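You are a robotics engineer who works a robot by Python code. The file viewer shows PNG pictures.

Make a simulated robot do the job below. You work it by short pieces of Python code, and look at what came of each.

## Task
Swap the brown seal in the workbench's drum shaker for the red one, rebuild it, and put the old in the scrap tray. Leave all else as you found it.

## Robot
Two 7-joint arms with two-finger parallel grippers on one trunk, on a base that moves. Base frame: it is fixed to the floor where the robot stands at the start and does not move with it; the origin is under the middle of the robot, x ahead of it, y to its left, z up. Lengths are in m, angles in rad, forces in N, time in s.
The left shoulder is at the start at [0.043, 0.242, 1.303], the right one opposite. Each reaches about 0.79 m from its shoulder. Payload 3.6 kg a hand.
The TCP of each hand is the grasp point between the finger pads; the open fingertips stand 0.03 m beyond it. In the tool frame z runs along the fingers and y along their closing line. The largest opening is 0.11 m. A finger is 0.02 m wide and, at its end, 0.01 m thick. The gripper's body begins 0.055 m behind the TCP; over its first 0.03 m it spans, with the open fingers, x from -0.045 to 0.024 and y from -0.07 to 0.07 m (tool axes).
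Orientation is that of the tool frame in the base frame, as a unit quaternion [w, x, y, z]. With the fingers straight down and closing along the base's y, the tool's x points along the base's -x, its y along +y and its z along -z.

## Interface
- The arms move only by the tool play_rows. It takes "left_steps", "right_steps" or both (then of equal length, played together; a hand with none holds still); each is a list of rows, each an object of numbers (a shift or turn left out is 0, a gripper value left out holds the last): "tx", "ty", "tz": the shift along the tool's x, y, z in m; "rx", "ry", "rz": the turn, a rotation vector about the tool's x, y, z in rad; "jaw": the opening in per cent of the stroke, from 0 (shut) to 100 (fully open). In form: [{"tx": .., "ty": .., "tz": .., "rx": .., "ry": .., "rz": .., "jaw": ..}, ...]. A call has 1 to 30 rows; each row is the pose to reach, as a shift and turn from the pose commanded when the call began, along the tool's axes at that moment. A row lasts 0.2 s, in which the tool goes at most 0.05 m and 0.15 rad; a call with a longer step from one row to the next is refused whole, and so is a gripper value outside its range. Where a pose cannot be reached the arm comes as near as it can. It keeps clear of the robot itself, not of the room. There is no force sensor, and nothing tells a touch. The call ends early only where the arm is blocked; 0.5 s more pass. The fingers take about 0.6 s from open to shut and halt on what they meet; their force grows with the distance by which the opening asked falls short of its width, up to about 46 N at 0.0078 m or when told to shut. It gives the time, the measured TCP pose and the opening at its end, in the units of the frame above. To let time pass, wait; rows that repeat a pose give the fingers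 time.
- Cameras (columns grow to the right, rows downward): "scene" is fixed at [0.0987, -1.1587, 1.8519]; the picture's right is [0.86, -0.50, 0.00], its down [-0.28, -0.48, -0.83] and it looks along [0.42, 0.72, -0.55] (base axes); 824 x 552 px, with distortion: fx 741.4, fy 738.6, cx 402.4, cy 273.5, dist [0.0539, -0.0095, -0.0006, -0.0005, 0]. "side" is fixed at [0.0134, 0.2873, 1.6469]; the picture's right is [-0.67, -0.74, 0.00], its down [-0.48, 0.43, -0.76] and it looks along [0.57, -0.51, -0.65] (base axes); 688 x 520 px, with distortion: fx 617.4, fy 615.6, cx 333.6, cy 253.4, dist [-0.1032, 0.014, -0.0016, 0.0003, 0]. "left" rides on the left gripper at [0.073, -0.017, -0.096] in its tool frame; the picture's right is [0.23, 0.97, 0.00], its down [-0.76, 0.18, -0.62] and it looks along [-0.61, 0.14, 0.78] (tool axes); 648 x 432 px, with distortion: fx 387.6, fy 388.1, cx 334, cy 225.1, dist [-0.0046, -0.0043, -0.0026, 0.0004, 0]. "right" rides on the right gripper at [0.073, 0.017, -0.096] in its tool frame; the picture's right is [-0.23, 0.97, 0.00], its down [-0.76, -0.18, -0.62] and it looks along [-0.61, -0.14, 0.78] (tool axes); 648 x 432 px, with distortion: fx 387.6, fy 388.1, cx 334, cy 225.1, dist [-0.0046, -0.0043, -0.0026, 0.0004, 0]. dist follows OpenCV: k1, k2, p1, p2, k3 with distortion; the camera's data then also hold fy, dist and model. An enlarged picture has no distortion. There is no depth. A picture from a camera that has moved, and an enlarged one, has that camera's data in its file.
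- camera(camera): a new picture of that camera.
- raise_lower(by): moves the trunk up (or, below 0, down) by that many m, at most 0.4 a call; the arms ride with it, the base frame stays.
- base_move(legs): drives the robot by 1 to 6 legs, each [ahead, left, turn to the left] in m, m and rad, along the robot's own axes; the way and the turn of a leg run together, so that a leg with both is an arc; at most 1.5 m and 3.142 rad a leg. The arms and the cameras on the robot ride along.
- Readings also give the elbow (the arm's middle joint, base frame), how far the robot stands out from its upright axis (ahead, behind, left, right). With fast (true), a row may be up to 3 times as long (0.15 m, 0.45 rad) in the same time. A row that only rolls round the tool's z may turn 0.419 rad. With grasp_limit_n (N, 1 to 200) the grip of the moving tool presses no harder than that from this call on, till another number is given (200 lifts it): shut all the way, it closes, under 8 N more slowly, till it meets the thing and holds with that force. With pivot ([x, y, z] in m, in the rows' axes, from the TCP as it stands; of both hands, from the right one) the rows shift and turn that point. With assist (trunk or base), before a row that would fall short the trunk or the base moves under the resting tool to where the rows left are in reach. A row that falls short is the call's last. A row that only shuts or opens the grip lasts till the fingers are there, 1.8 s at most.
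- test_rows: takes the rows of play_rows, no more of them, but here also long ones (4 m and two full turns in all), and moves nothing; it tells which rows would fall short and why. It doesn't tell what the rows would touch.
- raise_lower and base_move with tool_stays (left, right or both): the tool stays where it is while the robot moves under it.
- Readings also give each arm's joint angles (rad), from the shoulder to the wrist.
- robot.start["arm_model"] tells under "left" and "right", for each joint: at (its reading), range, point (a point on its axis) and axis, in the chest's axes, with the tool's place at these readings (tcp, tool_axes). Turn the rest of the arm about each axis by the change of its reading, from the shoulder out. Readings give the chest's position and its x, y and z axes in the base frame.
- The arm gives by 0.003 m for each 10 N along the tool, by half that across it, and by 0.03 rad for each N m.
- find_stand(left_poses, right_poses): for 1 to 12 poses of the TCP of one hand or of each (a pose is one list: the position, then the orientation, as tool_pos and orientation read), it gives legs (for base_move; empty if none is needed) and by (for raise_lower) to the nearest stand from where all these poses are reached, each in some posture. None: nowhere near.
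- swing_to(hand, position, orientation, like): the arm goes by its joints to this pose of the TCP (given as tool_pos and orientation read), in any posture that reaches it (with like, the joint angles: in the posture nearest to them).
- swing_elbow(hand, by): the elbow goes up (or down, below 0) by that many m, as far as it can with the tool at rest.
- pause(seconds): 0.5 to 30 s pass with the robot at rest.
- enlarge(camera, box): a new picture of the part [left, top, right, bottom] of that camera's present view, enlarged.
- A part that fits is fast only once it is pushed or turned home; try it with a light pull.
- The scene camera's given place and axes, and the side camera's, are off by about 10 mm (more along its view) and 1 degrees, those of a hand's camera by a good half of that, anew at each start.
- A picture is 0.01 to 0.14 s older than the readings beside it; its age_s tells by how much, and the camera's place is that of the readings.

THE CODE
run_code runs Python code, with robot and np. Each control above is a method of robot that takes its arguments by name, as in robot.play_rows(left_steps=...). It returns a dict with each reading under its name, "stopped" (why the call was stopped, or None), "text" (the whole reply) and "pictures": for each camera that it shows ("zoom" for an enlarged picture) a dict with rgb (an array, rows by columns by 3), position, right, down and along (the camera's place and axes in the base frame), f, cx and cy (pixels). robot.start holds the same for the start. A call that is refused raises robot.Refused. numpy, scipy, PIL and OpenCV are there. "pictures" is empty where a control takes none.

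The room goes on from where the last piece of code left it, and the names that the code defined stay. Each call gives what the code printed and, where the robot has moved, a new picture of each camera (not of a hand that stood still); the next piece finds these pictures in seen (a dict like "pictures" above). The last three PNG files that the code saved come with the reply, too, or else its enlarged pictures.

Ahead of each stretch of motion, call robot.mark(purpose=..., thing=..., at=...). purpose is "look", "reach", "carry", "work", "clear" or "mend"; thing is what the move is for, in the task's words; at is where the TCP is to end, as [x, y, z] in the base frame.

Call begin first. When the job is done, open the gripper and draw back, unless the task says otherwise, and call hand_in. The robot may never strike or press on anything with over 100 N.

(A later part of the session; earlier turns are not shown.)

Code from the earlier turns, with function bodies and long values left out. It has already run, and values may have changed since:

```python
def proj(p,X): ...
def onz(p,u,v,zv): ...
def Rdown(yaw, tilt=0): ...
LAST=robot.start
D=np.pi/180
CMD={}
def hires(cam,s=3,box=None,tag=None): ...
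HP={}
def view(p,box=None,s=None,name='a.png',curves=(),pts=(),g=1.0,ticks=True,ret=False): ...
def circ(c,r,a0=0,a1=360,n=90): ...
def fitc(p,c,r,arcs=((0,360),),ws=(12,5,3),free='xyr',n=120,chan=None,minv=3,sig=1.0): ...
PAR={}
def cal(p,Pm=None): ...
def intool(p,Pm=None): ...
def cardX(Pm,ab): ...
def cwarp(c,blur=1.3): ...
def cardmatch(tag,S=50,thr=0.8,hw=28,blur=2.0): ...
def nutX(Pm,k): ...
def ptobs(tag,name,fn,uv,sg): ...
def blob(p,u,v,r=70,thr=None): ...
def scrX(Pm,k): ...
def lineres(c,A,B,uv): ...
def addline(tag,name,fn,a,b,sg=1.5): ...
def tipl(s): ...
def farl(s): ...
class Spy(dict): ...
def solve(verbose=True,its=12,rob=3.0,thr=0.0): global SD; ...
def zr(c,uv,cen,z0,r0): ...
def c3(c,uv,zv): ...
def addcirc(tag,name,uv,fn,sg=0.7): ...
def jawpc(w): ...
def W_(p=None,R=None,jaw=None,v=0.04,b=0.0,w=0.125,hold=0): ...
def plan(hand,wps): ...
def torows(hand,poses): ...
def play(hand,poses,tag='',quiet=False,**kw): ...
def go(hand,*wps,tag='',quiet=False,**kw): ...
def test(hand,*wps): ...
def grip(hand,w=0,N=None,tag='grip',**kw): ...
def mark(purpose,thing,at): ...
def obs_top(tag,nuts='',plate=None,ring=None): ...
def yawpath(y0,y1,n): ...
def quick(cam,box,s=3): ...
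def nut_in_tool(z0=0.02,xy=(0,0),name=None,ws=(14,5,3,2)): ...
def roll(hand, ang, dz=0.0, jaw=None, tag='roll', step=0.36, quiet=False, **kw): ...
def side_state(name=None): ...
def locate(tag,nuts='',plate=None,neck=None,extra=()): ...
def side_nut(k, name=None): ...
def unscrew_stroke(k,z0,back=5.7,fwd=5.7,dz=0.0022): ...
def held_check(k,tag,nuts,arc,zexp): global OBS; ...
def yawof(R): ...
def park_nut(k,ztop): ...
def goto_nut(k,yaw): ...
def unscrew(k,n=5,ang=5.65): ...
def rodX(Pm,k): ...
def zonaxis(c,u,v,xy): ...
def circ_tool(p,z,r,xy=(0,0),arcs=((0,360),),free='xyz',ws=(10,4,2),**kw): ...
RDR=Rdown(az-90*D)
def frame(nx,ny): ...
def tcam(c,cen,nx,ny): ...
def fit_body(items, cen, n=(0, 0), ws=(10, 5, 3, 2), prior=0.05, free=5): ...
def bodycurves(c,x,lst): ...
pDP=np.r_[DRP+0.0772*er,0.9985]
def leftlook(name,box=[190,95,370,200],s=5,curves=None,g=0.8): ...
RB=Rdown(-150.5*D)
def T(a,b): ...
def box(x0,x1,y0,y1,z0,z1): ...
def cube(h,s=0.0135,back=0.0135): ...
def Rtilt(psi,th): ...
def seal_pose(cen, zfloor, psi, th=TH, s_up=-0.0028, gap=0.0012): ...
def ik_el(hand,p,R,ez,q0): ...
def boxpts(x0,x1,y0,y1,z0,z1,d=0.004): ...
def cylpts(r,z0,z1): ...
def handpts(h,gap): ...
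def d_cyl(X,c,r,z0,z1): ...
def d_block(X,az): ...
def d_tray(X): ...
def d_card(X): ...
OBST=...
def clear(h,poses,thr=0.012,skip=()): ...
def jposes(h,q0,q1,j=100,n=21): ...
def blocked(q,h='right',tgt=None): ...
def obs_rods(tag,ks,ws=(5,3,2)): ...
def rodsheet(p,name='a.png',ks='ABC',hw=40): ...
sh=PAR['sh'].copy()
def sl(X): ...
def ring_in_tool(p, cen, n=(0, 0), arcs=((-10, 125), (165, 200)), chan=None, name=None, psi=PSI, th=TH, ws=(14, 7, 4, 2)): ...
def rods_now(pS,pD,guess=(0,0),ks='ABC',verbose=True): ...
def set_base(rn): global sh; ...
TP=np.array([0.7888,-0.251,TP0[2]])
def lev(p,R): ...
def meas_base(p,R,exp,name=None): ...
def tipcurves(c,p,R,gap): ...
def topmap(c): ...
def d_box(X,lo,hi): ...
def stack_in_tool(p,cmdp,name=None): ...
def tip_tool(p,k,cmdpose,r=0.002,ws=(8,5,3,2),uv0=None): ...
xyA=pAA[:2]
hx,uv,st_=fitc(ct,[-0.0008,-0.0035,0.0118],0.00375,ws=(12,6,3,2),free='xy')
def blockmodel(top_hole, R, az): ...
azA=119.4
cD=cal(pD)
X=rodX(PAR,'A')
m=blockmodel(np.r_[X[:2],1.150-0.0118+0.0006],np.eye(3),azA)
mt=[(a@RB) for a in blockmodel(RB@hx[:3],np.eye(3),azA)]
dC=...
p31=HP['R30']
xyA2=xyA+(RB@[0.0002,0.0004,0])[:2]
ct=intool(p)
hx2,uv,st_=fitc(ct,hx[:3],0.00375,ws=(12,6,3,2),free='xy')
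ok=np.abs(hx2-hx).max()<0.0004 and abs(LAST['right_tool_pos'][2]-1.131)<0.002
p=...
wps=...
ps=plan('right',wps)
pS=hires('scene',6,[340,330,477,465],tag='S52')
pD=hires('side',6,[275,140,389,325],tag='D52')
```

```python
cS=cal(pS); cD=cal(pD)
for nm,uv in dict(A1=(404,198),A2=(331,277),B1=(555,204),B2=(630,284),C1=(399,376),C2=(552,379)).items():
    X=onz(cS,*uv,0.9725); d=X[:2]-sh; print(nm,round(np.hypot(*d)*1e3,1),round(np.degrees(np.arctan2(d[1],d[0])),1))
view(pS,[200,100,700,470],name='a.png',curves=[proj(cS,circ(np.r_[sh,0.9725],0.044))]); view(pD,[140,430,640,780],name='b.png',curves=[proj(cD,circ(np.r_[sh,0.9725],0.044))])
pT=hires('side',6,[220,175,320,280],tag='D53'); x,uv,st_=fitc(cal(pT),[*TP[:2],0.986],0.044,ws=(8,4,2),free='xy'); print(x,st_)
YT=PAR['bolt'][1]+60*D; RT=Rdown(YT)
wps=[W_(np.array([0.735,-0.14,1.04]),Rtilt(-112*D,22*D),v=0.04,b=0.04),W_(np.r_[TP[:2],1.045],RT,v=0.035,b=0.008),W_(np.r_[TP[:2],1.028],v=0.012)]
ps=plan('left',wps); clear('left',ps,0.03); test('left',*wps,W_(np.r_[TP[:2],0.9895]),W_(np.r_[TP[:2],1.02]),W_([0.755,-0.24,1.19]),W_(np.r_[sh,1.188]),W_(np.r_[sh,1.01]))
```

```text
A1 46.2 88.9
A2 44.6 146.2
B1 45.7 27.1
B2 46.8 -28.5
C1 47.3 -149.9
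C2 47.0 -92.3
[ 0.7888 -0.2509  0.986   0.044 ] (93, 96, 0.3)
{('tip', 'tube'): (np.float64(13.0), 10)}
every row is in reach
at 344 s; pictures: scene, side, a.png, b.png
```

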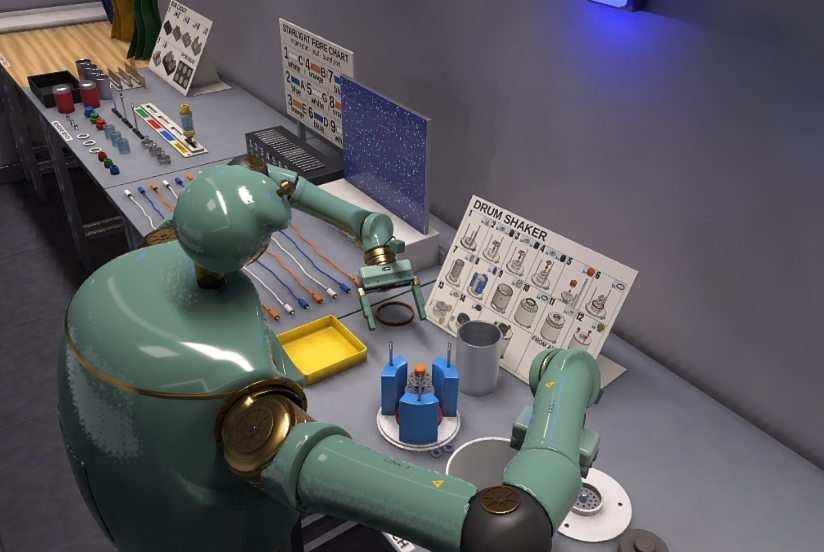

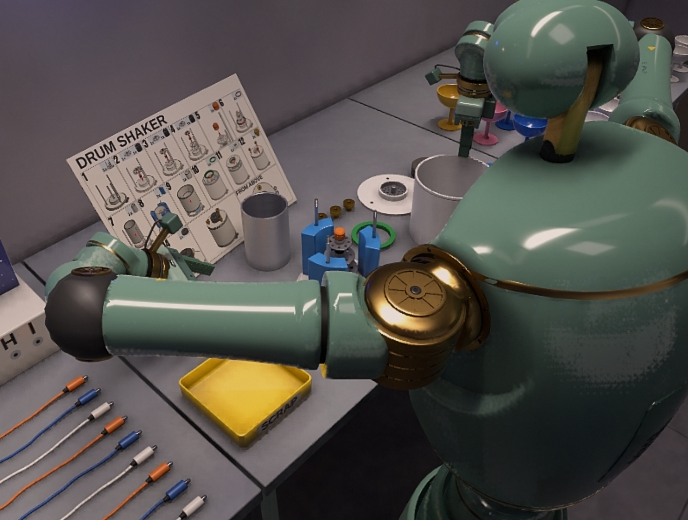

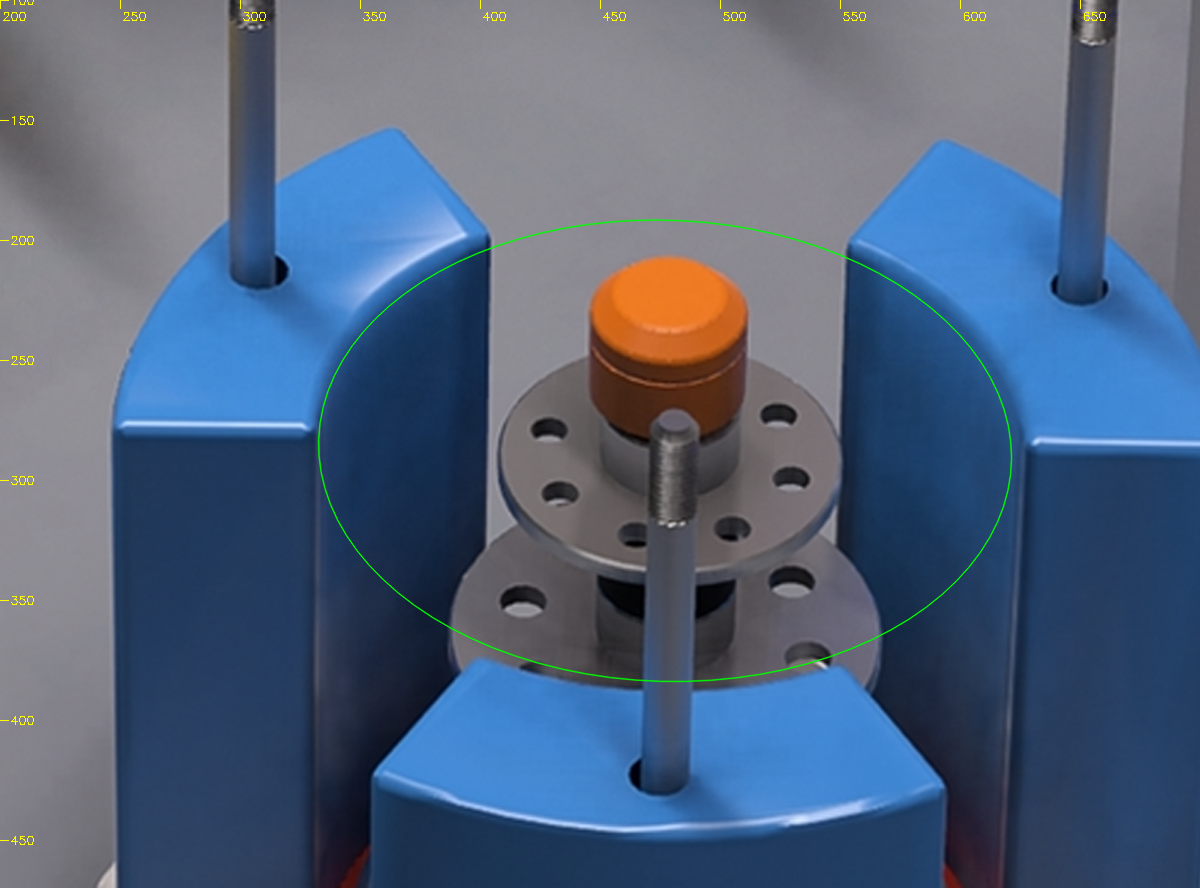

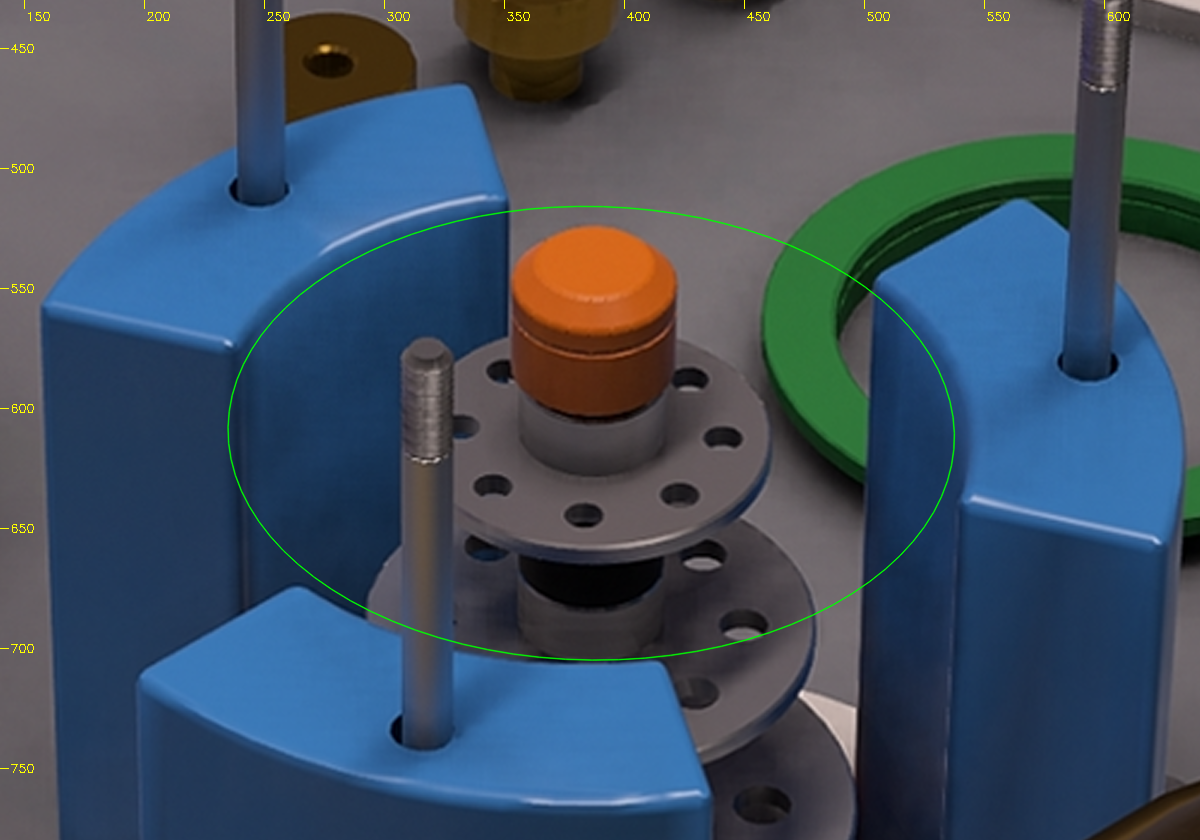

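```python
mark('reach','inner tube',np.r_[TP[:2],0.9895])
go('left',*wps,tag='preTube')
p=hires('left',3,tag='LT1'); ct=intool(p); e=RT.T@(np.r_[TP[:2],0.986]-CMD['left'][0])
x,E,st_=fit_body([(ct,0,0.044,((-100,100),)),(ct,0,0.0403,((110,250),))],e,ws=(12,6,3,2),prior=0.002); print(x,st_,e)
view(p,name='a.png',curves=bodycurves(ct,x,[(0,0.044),(0,0.0403)]),pts=E)
```

```text
preTube left t 347.0 pos [ 0.7906 -0.2505  1.0282] err mm [1.8 0.5 0.2] rot err mrad [-3.  1.  4.] gap 0.1018 q [ 2.06  0.04 -2.23  1.06 -1.33  1.47 -1.74] elbow [ 0.58 -0.07  1.3 ] chest z 1.2057
[-0.001  -0.      0.0432 -0.0291 -0.0041] (80, 89, 0.51) [0.    0.    0.042]
at 347 s; pictures: scene, left, side, a.png
```

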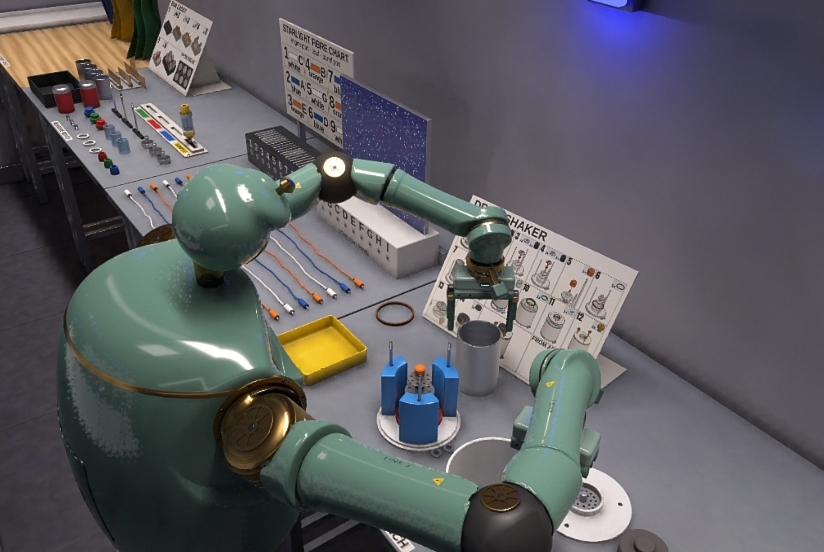

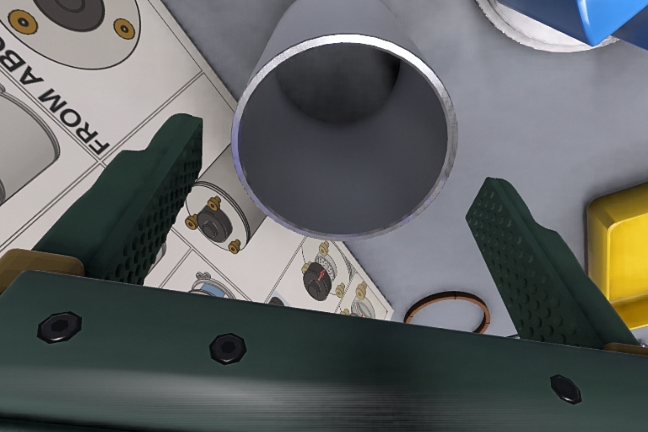

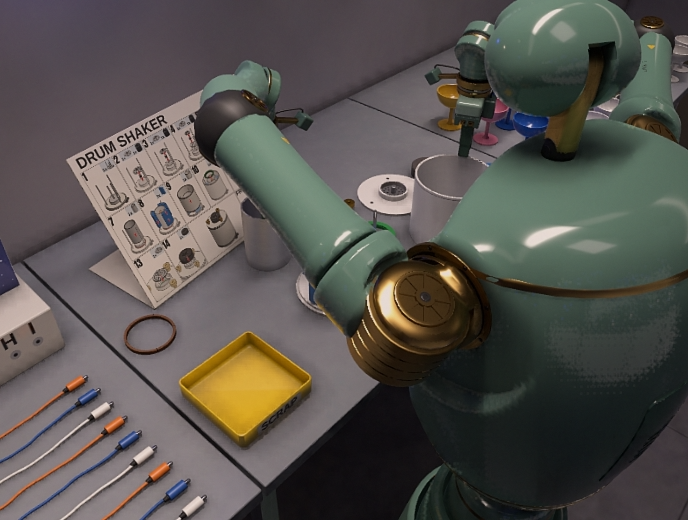

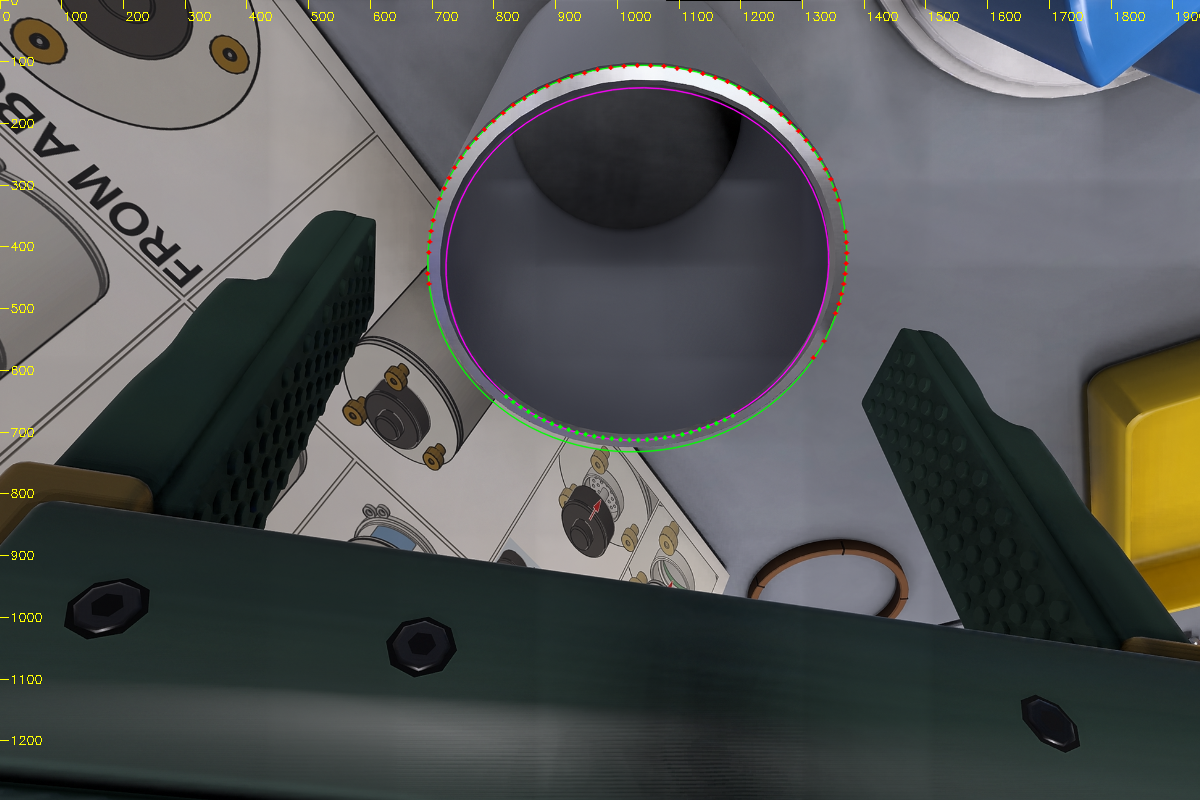

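```python
pTG=np.r_[TP[:2],0.9895]
go('left',W_(pTG,v=0.012),tag='atTube')
grip('left',0,N=30)
p=hires('left',3,tag='LT2'); ct=intool(p)
xT,uv,st_=fitc(ct,[0,0,0.0035],0.044,arcs=((-130,130),),ws=(12,6,3,2),free='xyz'); print(xT,st_)
view(p,name='a.png',curves=[proj(ct,circ(xT[:3],0.044)),proj(ct,circ(xT[:3]+[0,0,0.126],0.0403))],pts=[uv])
```

```text
atTube left t 348.3 pos [ 0.7892 -0.2506  0.9881] err mm [ 0.4  0.4 -1.4] rot err mrad [-3.  1.  4.] gap 0.1018 q [ 1.99  0.04 -2.24  1.07 -1.35  1.4  -1.69] elbow [ 0.58 -0.07  1.28] chest z 1.2057
grip left t 349.3 pos [ 0.7889 -0.2509  0.9898] err mm [0.1 0.1 0.3] rot err mrad [-0.  4.  2.] gap 0.0872 q [ 1.99  0.04 -2.24  1.06 -1.35  1.4  -1.7 ] elbow [ 0.58 -0.07  1.27] chest z 1.2057
[-0.0016  0.0004  0.0046  0.044 ] (73, 77, 0.42)
at 349 s; pictures: scene, left, side, a.png
```

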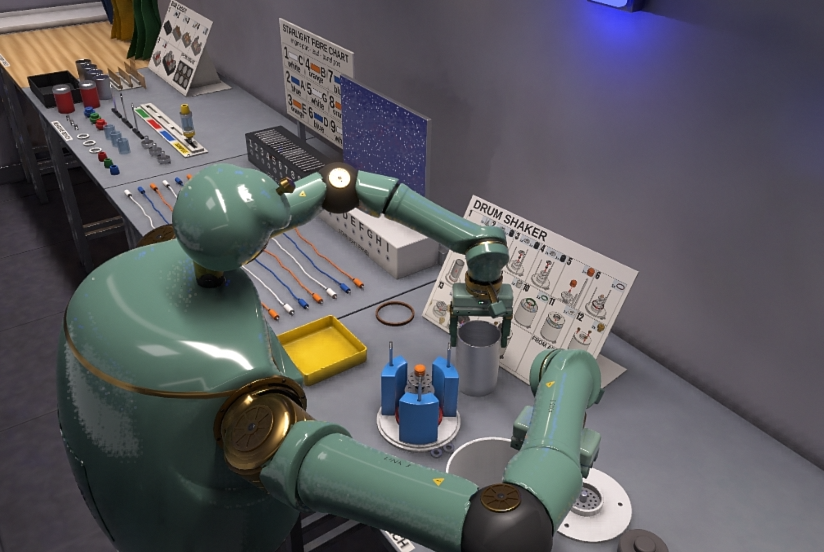

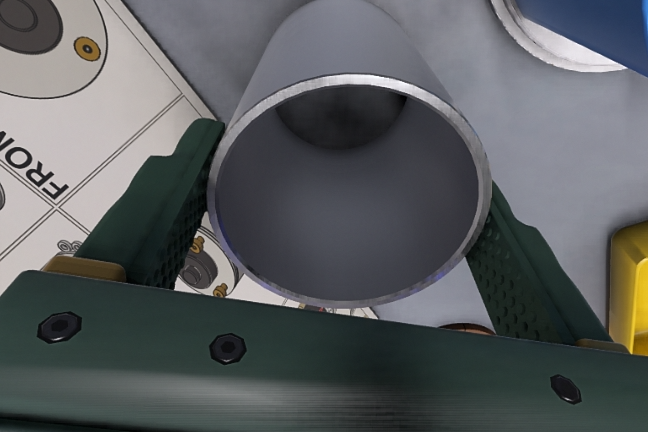

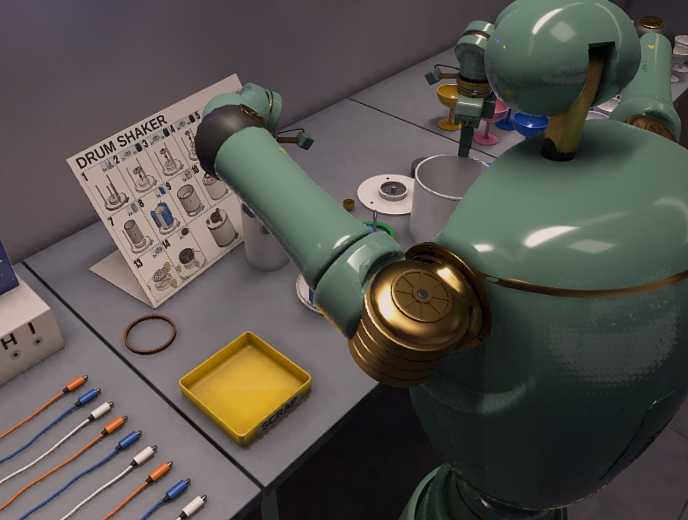

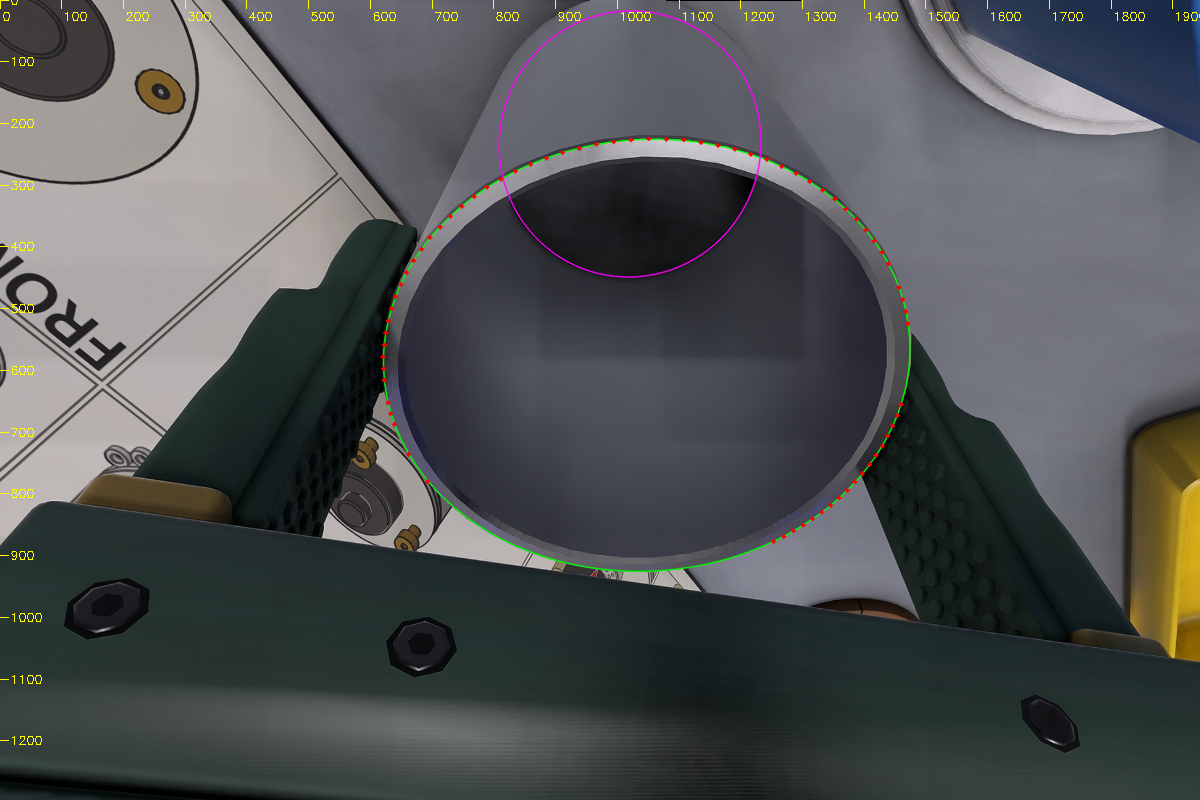

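```python
tubeT=np.array([-0.0009,0.0003,0.0])
aim=sh+[0.0002,-0.0005]
xyT=aim-(RT@tubeT)[:2]
mark('carry','inner tube',np.r_[xyT,1.010])
wps=[W_(pTG+[0,0,0.03],v=0.02,b=0.015),W_([0.772,-0.245,1.19],v=0.04,b=0.025),W_(np.r_[xyT,1.188],v=0.035,b=0.01),W_(np.r_[xyT,1.110],v=0.02)]
ps=plan('left',wps)
for i,(P,R,j) in enumerate(ps):
    rp=circ(P-[0,0,0.1295],0.044,n=60); d=min((f(rp).min(),n) for n,f in OBST.items() if n not in('tube','bench'))
    if d[0]<0.025: print(i,round(d[0]*1e3,1),d[1],end='; ')
go('left',*wps,tag='tubeOver')
p=hires('left',3,tag='LT3'); pS=hires('scene',6,[360,290,477,440],tag='S53'); cS=cal(pS)
view(pS,name='b.png',curves=[proj(cS,circ(np.r_[aim,1.110-0.1295],0.044)),proj(cS,circ(np.r_[aim,1.110-0.0035],0.044))])
view(p,name='a.png')
```

```text
10 23.0 rodC; 11 13.6 rodC; 12 13.6 rodC; 13 13.6 rodC; 14 7.5 blockC; tubeOver left t 352.8 pos [ 0.6293 -0.2937  1.1092] err mm [-0.3  0.8 -0.8] rot err mrad [-1.  2.  2.] gap 0.0872 q [ 2.4   0.14 -2.08  1.72 -1.27  1.39 -1.24] elbow [ 0.52 -0.04  1.39] chest z 1.206
at 353 s; pictures: scene, left, side, b.png, a.png
```

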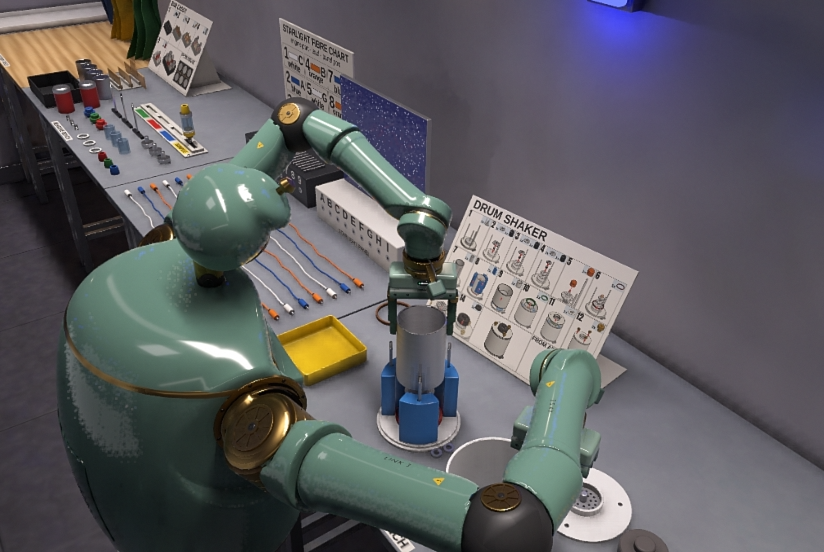

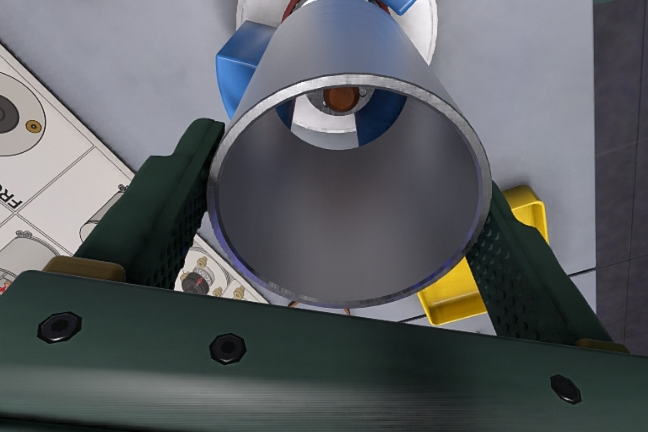

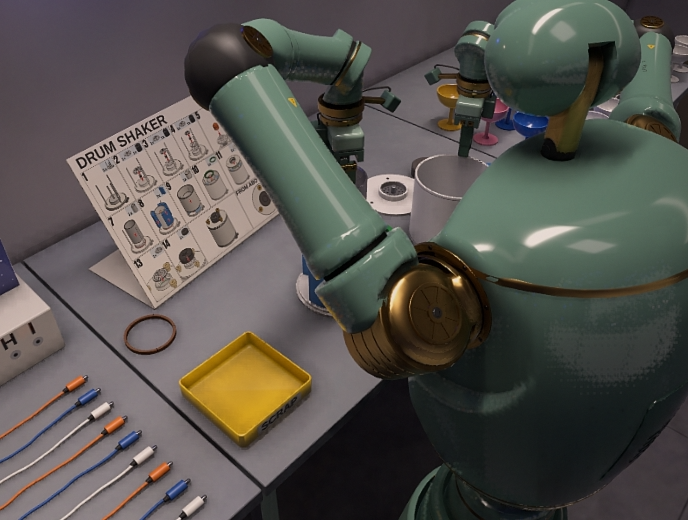

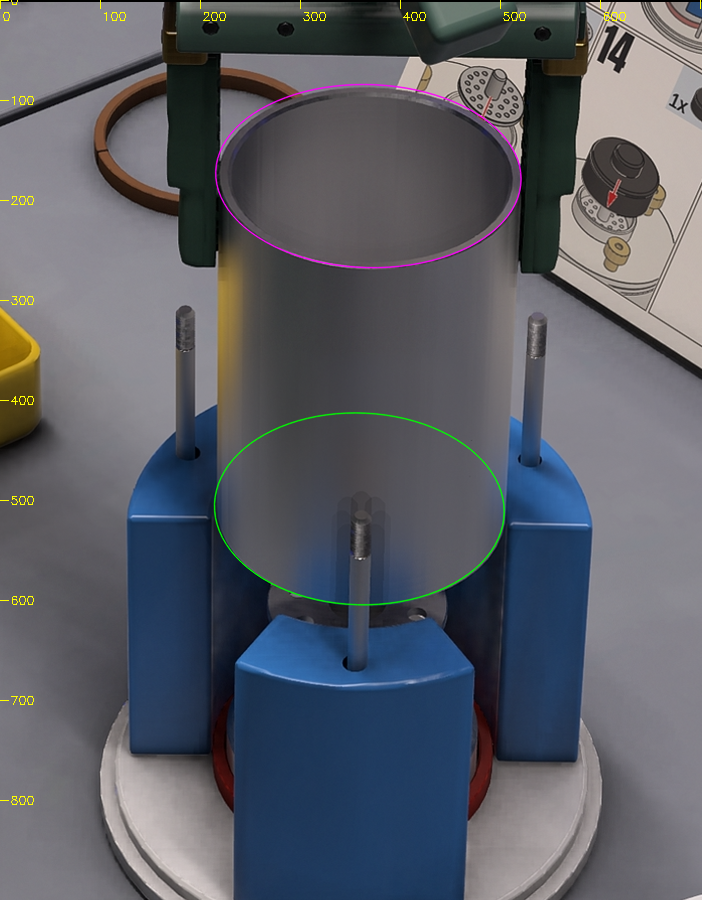

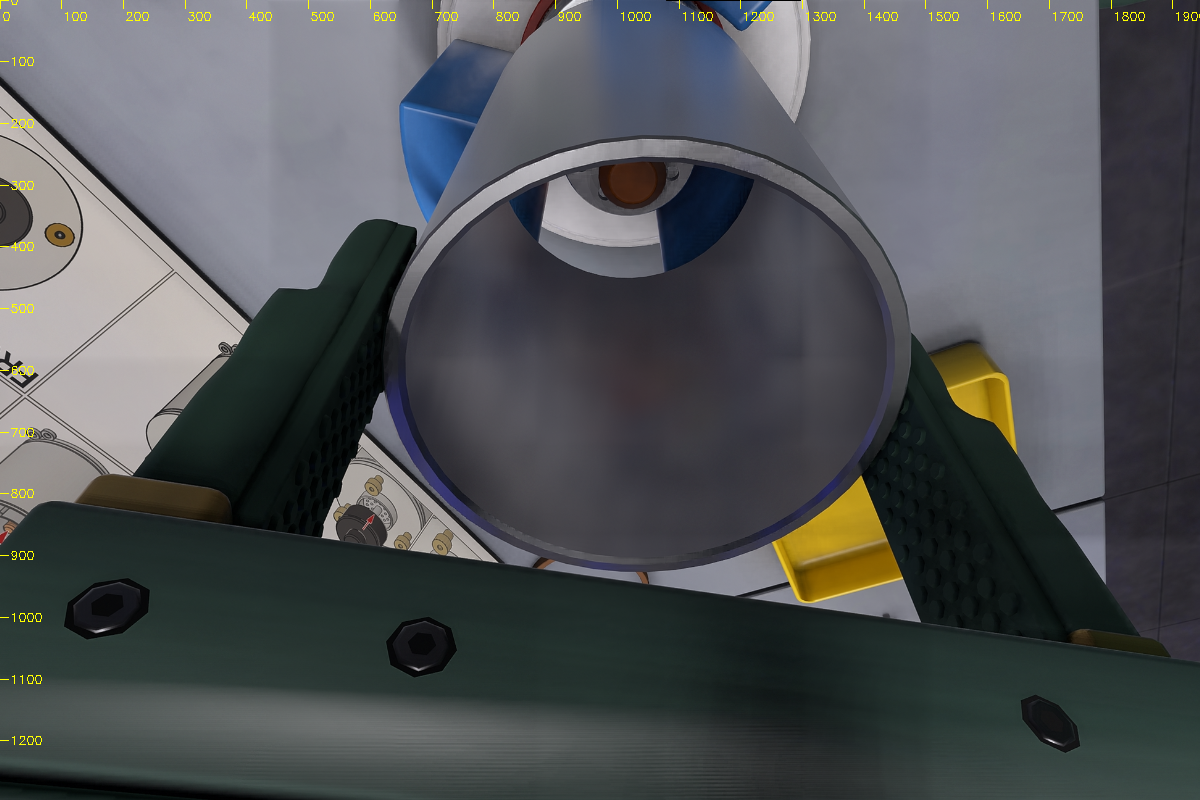

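```python
ct=intool(p); zb=0.1295
xb,uv,st_=fitc(ct,[-0.001,0,zb],0.0403,arcs=((115,245),),ws=(8,4,2),free='xy'); print('tube bottom',xb,st_)
e=RT.T@(np.r_[sh,0.9705]-CMD['left'][0])
xd,uv2,st_=fitc(ct,e,0.022,arcs=((120,240),),ws=(8,4,2),free='xy'); print('disc',xd,st_,e)
e2=RT.T@(np.r_[sh,0.867]-CMD['left'][0])
xl,uv3,st_=fitc(ct,e2,0.0797,arcs=((160,190),(65,110),(-85,-70)),ws=(8,4,2),free='xy'); print('base rim',xl,st_)
print('tube - disc (base axes, mm)',(RT@(xb[:3]-xd[:3]))[:2]*1e3,' tube - rim',(RT@(xb[:3]-xl[:3]))[:2]*1e3)
view(p,[650,0,1400,520],name='a.png',curves=[proj(ct,circ(xb[:3],0.0403)),proj(ct,circ(xd[:3],0.022)),proj(ct,circ(xl[:3],0.0797))],pts=[uv,uv2,uv3])
xs_,uv,st_=fitc(cS,np.r_[aim,1.110-zb],0.044,arcs=((-190,-135),(-105,-50)),ws=(6,4,2),free='xy'); print('scene bottom',(xs_[:2]-sh)*1e3,st_)
xt_,uv2,st_=fitc(cS,np.r_[aim,1.110-0.0042],0.044,arcs=((0,120),),ws=(6,4,2),free='xy'); print('scene top',(xt_[:2]-sh)*1e3,st_)
view(pS,[180,420,540,680],name='b.png',curves=[proj(cS,circ(xs_[:3],0.044))],pts=[uv])
```

```text
tube bottom [-0.0014 -0.0002  0.1295  0.0403] (40, 40, 0.2)
disc [-0.0016  0.0001  0.1395  0.022 ] (39, 39, 0.34) [-0.0012  0.0007  0.1395]
base rim [-0.0026  0.0006  0.243   0.0797] (19, 20, 0.27)
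tube - disc (base axes, mm) [ 0.1929 -0.2935]  tube - rim [ 0.126  -1.4581]
scene bottom [ 0.5001 -1.1378] (34, 35, 0.2)
scene top [ 0.5349 -1.3187] (36, 37, 0.25)
at 353 s; pictures: a.png, b.png
```

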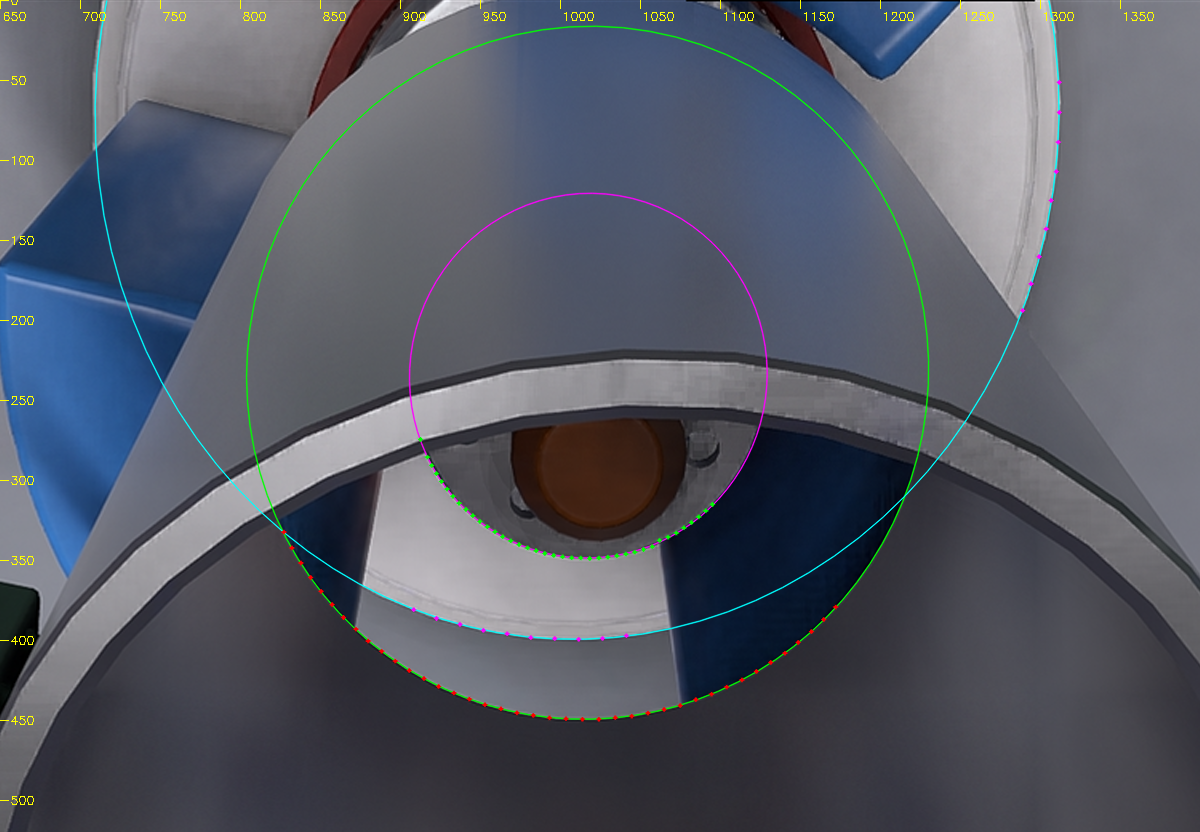

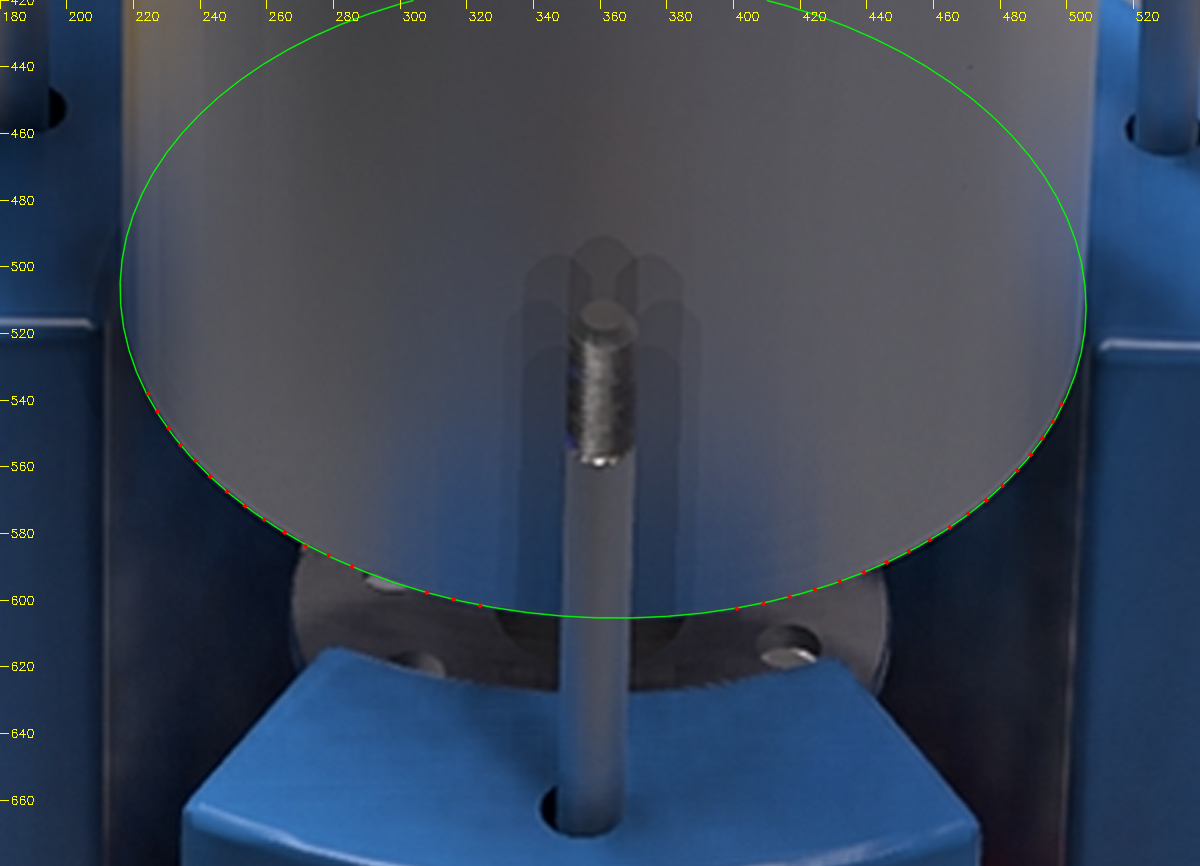

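```python
go('left',W_(np.r_[xyT+[0,0.0001],1.094],v=0.004),tag='tubeIn')
p=hires('left',3,tag='LT4'); ct=intool(p); xb2,uv,st_=fitc(ct,[-0.001,0,zb],0.0403,arcs=((115,245),),ws=(8,4,2),free='xy'); print('tube bottom',xb2,st_)
xT2,uv,st_=fitc(ct,xT[:3],0.044,arcs=((-130,130),),ws=(12,6,3,2),free='xyz'); print(xT2,st_)
if np.abs(xT2-xT).max()<0.0006 and abs(LAST['left_tool_pos'][2]-1.094)<0.002:
    xyT2=xyT+[-0.0003,0.0007]
    go('left',W_(np.r_[xyT2,1.024],v=0.014),tag='tubeLow')
    p=hires('left',3,tag='LT5'); ct=intool(p); view(p,[500,0,1600,950],name='a.png',g=0.7)
    pS=hires('scene',6,[360,290,477,450],tag='S54'); cS=cal(pS)
    view(pS,name='b.png',curves=[proj(cS,circ(np.r_[sh,1.024-0.1295],0.044)),proj(cS,circ(np.r_[sh,1.024-0.0042],0.044))])
    xt_,uv2,st_=fitc(cS,np.r_[aim,1.024-0.0042],0.044,arcs=((0,120),),ws=(6,4,2),free='xy'); print('scene top',(xt_[:2]-sh)*1e3,st_)
```

```text
tubeIn left t 354.0 pos [ 0.6296 -0.295   1.0935] err mm [-0.  -0.6 -0.5] rot err mrad [-1.  2.  2.] gap 0.0872 q [ 2.38  0.13 -2.09  1.74 -1.29  1.35 -1.2 ] elbow [ 0.53 -0.04  1.39] chest z 1.206
tube bottom [-0.0014 -0.0002  0.1295  0.0403] (39, 39, 0.2)
[-0.0016  0.0004  0.0046  0.044 ] (73, 79, 0.42)
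tubeLow left t 355.8 pos [ 0.6293 -0.2933  1.0248] err mm [-0.   0.5  0.8] rot err mrad [-0.  4.  2.] gap 0.0872 q [ 2.25  0.1  -2.15  1.78 -1.38  1.2  -1.07] elbow [ 0.55 -0.05  1.35] chest z 1.206
scene top [0.4737 0.6419] (38, 38, 0.18)
at 356 s; pictures: scene, left, side, a.png, b.png
```

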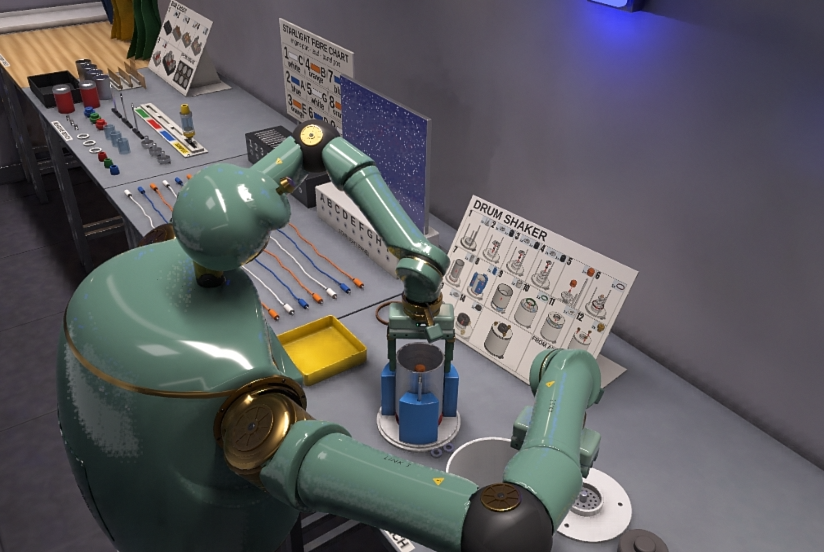

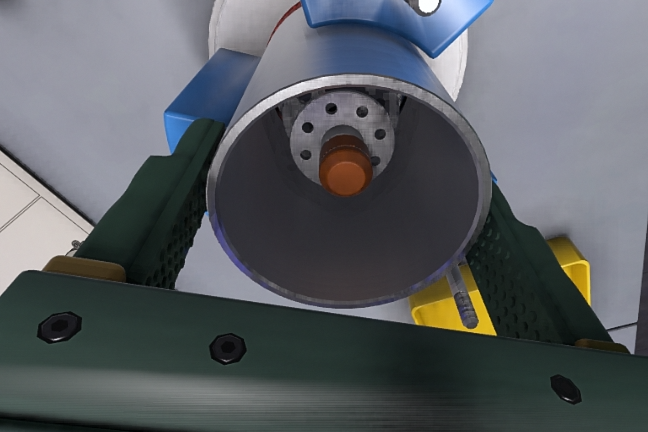

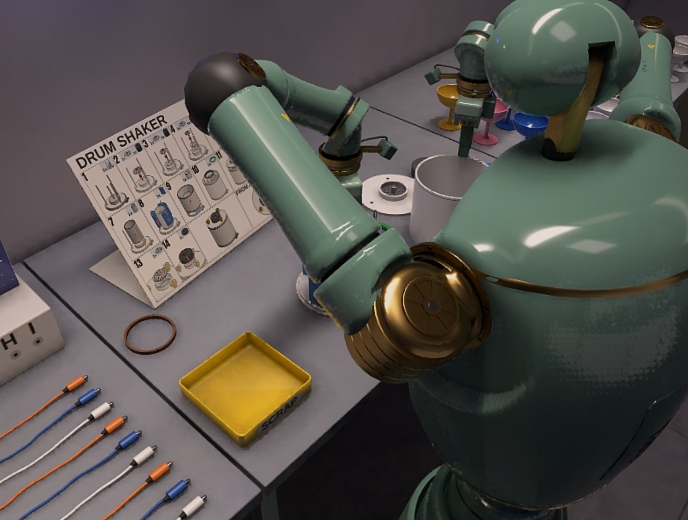

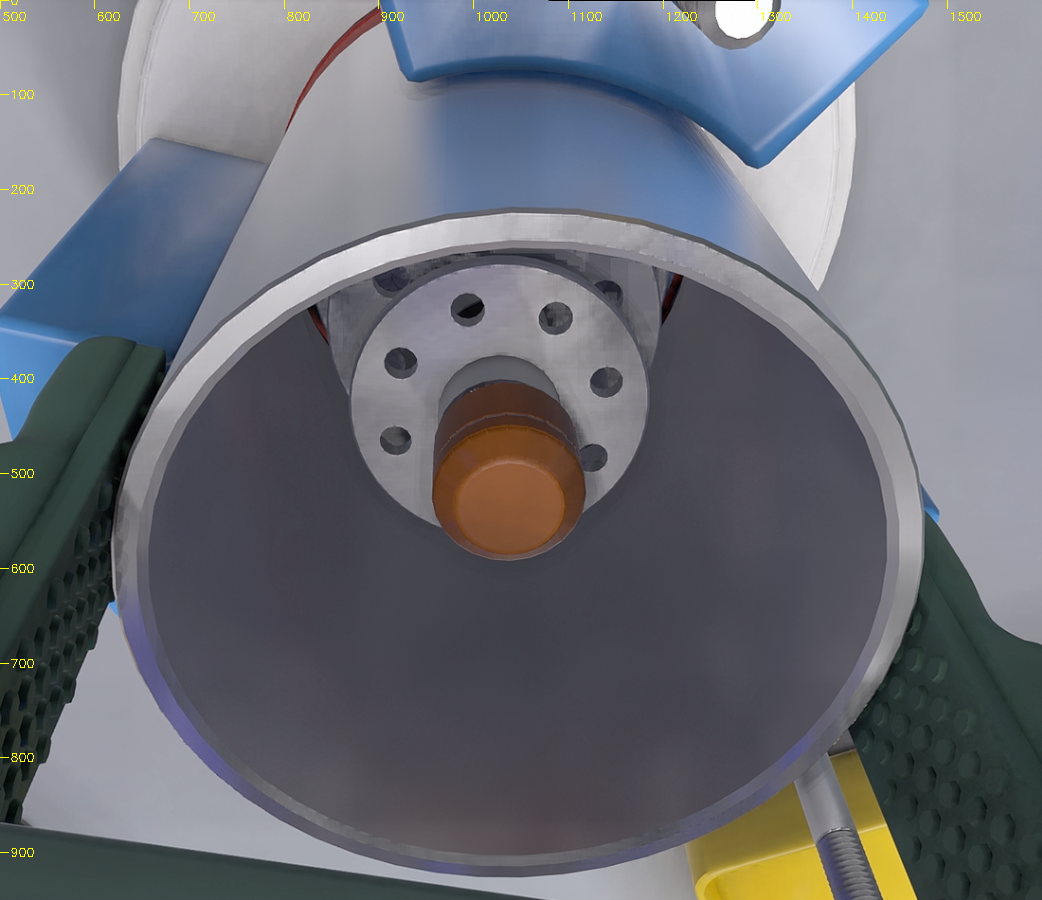

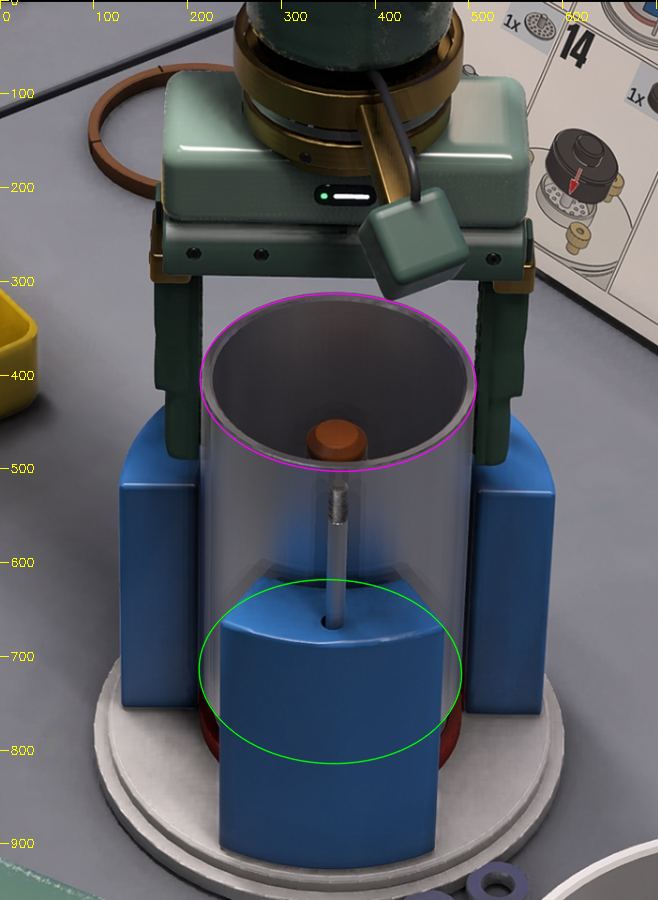

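```python
mark('work','inner tube',np.r_[xyT2,1.009])
go('left',W_(np.r_[xyT2+[-0.0001,-0.0001],1.0085],v=0.003),tag='tubeSeat')
pS=hires('scene',6,[360,290,477,450],tag='S55'); cS=cal(pS)
xt_,uv2,st_=fitc(cS,np.r_[sh,1.0063],0.044,arcs=((0,120),),ws=(6,4,2),free='z'); print('scene top z',xt_,st_)
view(pS,[80,300,640,900],name='b.png',curves=[proj(cS,circ(np.r_[sh,0.8807],0.044)),proj(cS,circ(np.r_[sh,1.0063],0.044))])
p=hires('left',3,tag='LT6'); ct=intool(p); xT3,uv,st_=fitc(ct,xT[:3],0.044,arcs=((-130,130),),ws=(12,6,3,2),free='xyz'); print(xT3,st_)
```

```text
tubeSeat left t 357.3 pos [ 0.6307 -0.2937  1.0116] err mm [1.5 0.2 3.1] rot err mrad [-0.  4.  2.] gap 0.0872 q [ 2.23  0.08 -2.18  1.77 -1.38  1.16 -1.05] elbow [ 0.55 -0.06  1.35] chest z 1.207
scene top z [ 0.6296 -0.2931  1.0076  0.044 ] (21, 30, 0.68)
[-0.0016  0.0004  0.0046  0.044 ] (67, 76, 0.48)
at 357 s; pictures: scene, left, side, b.png
```

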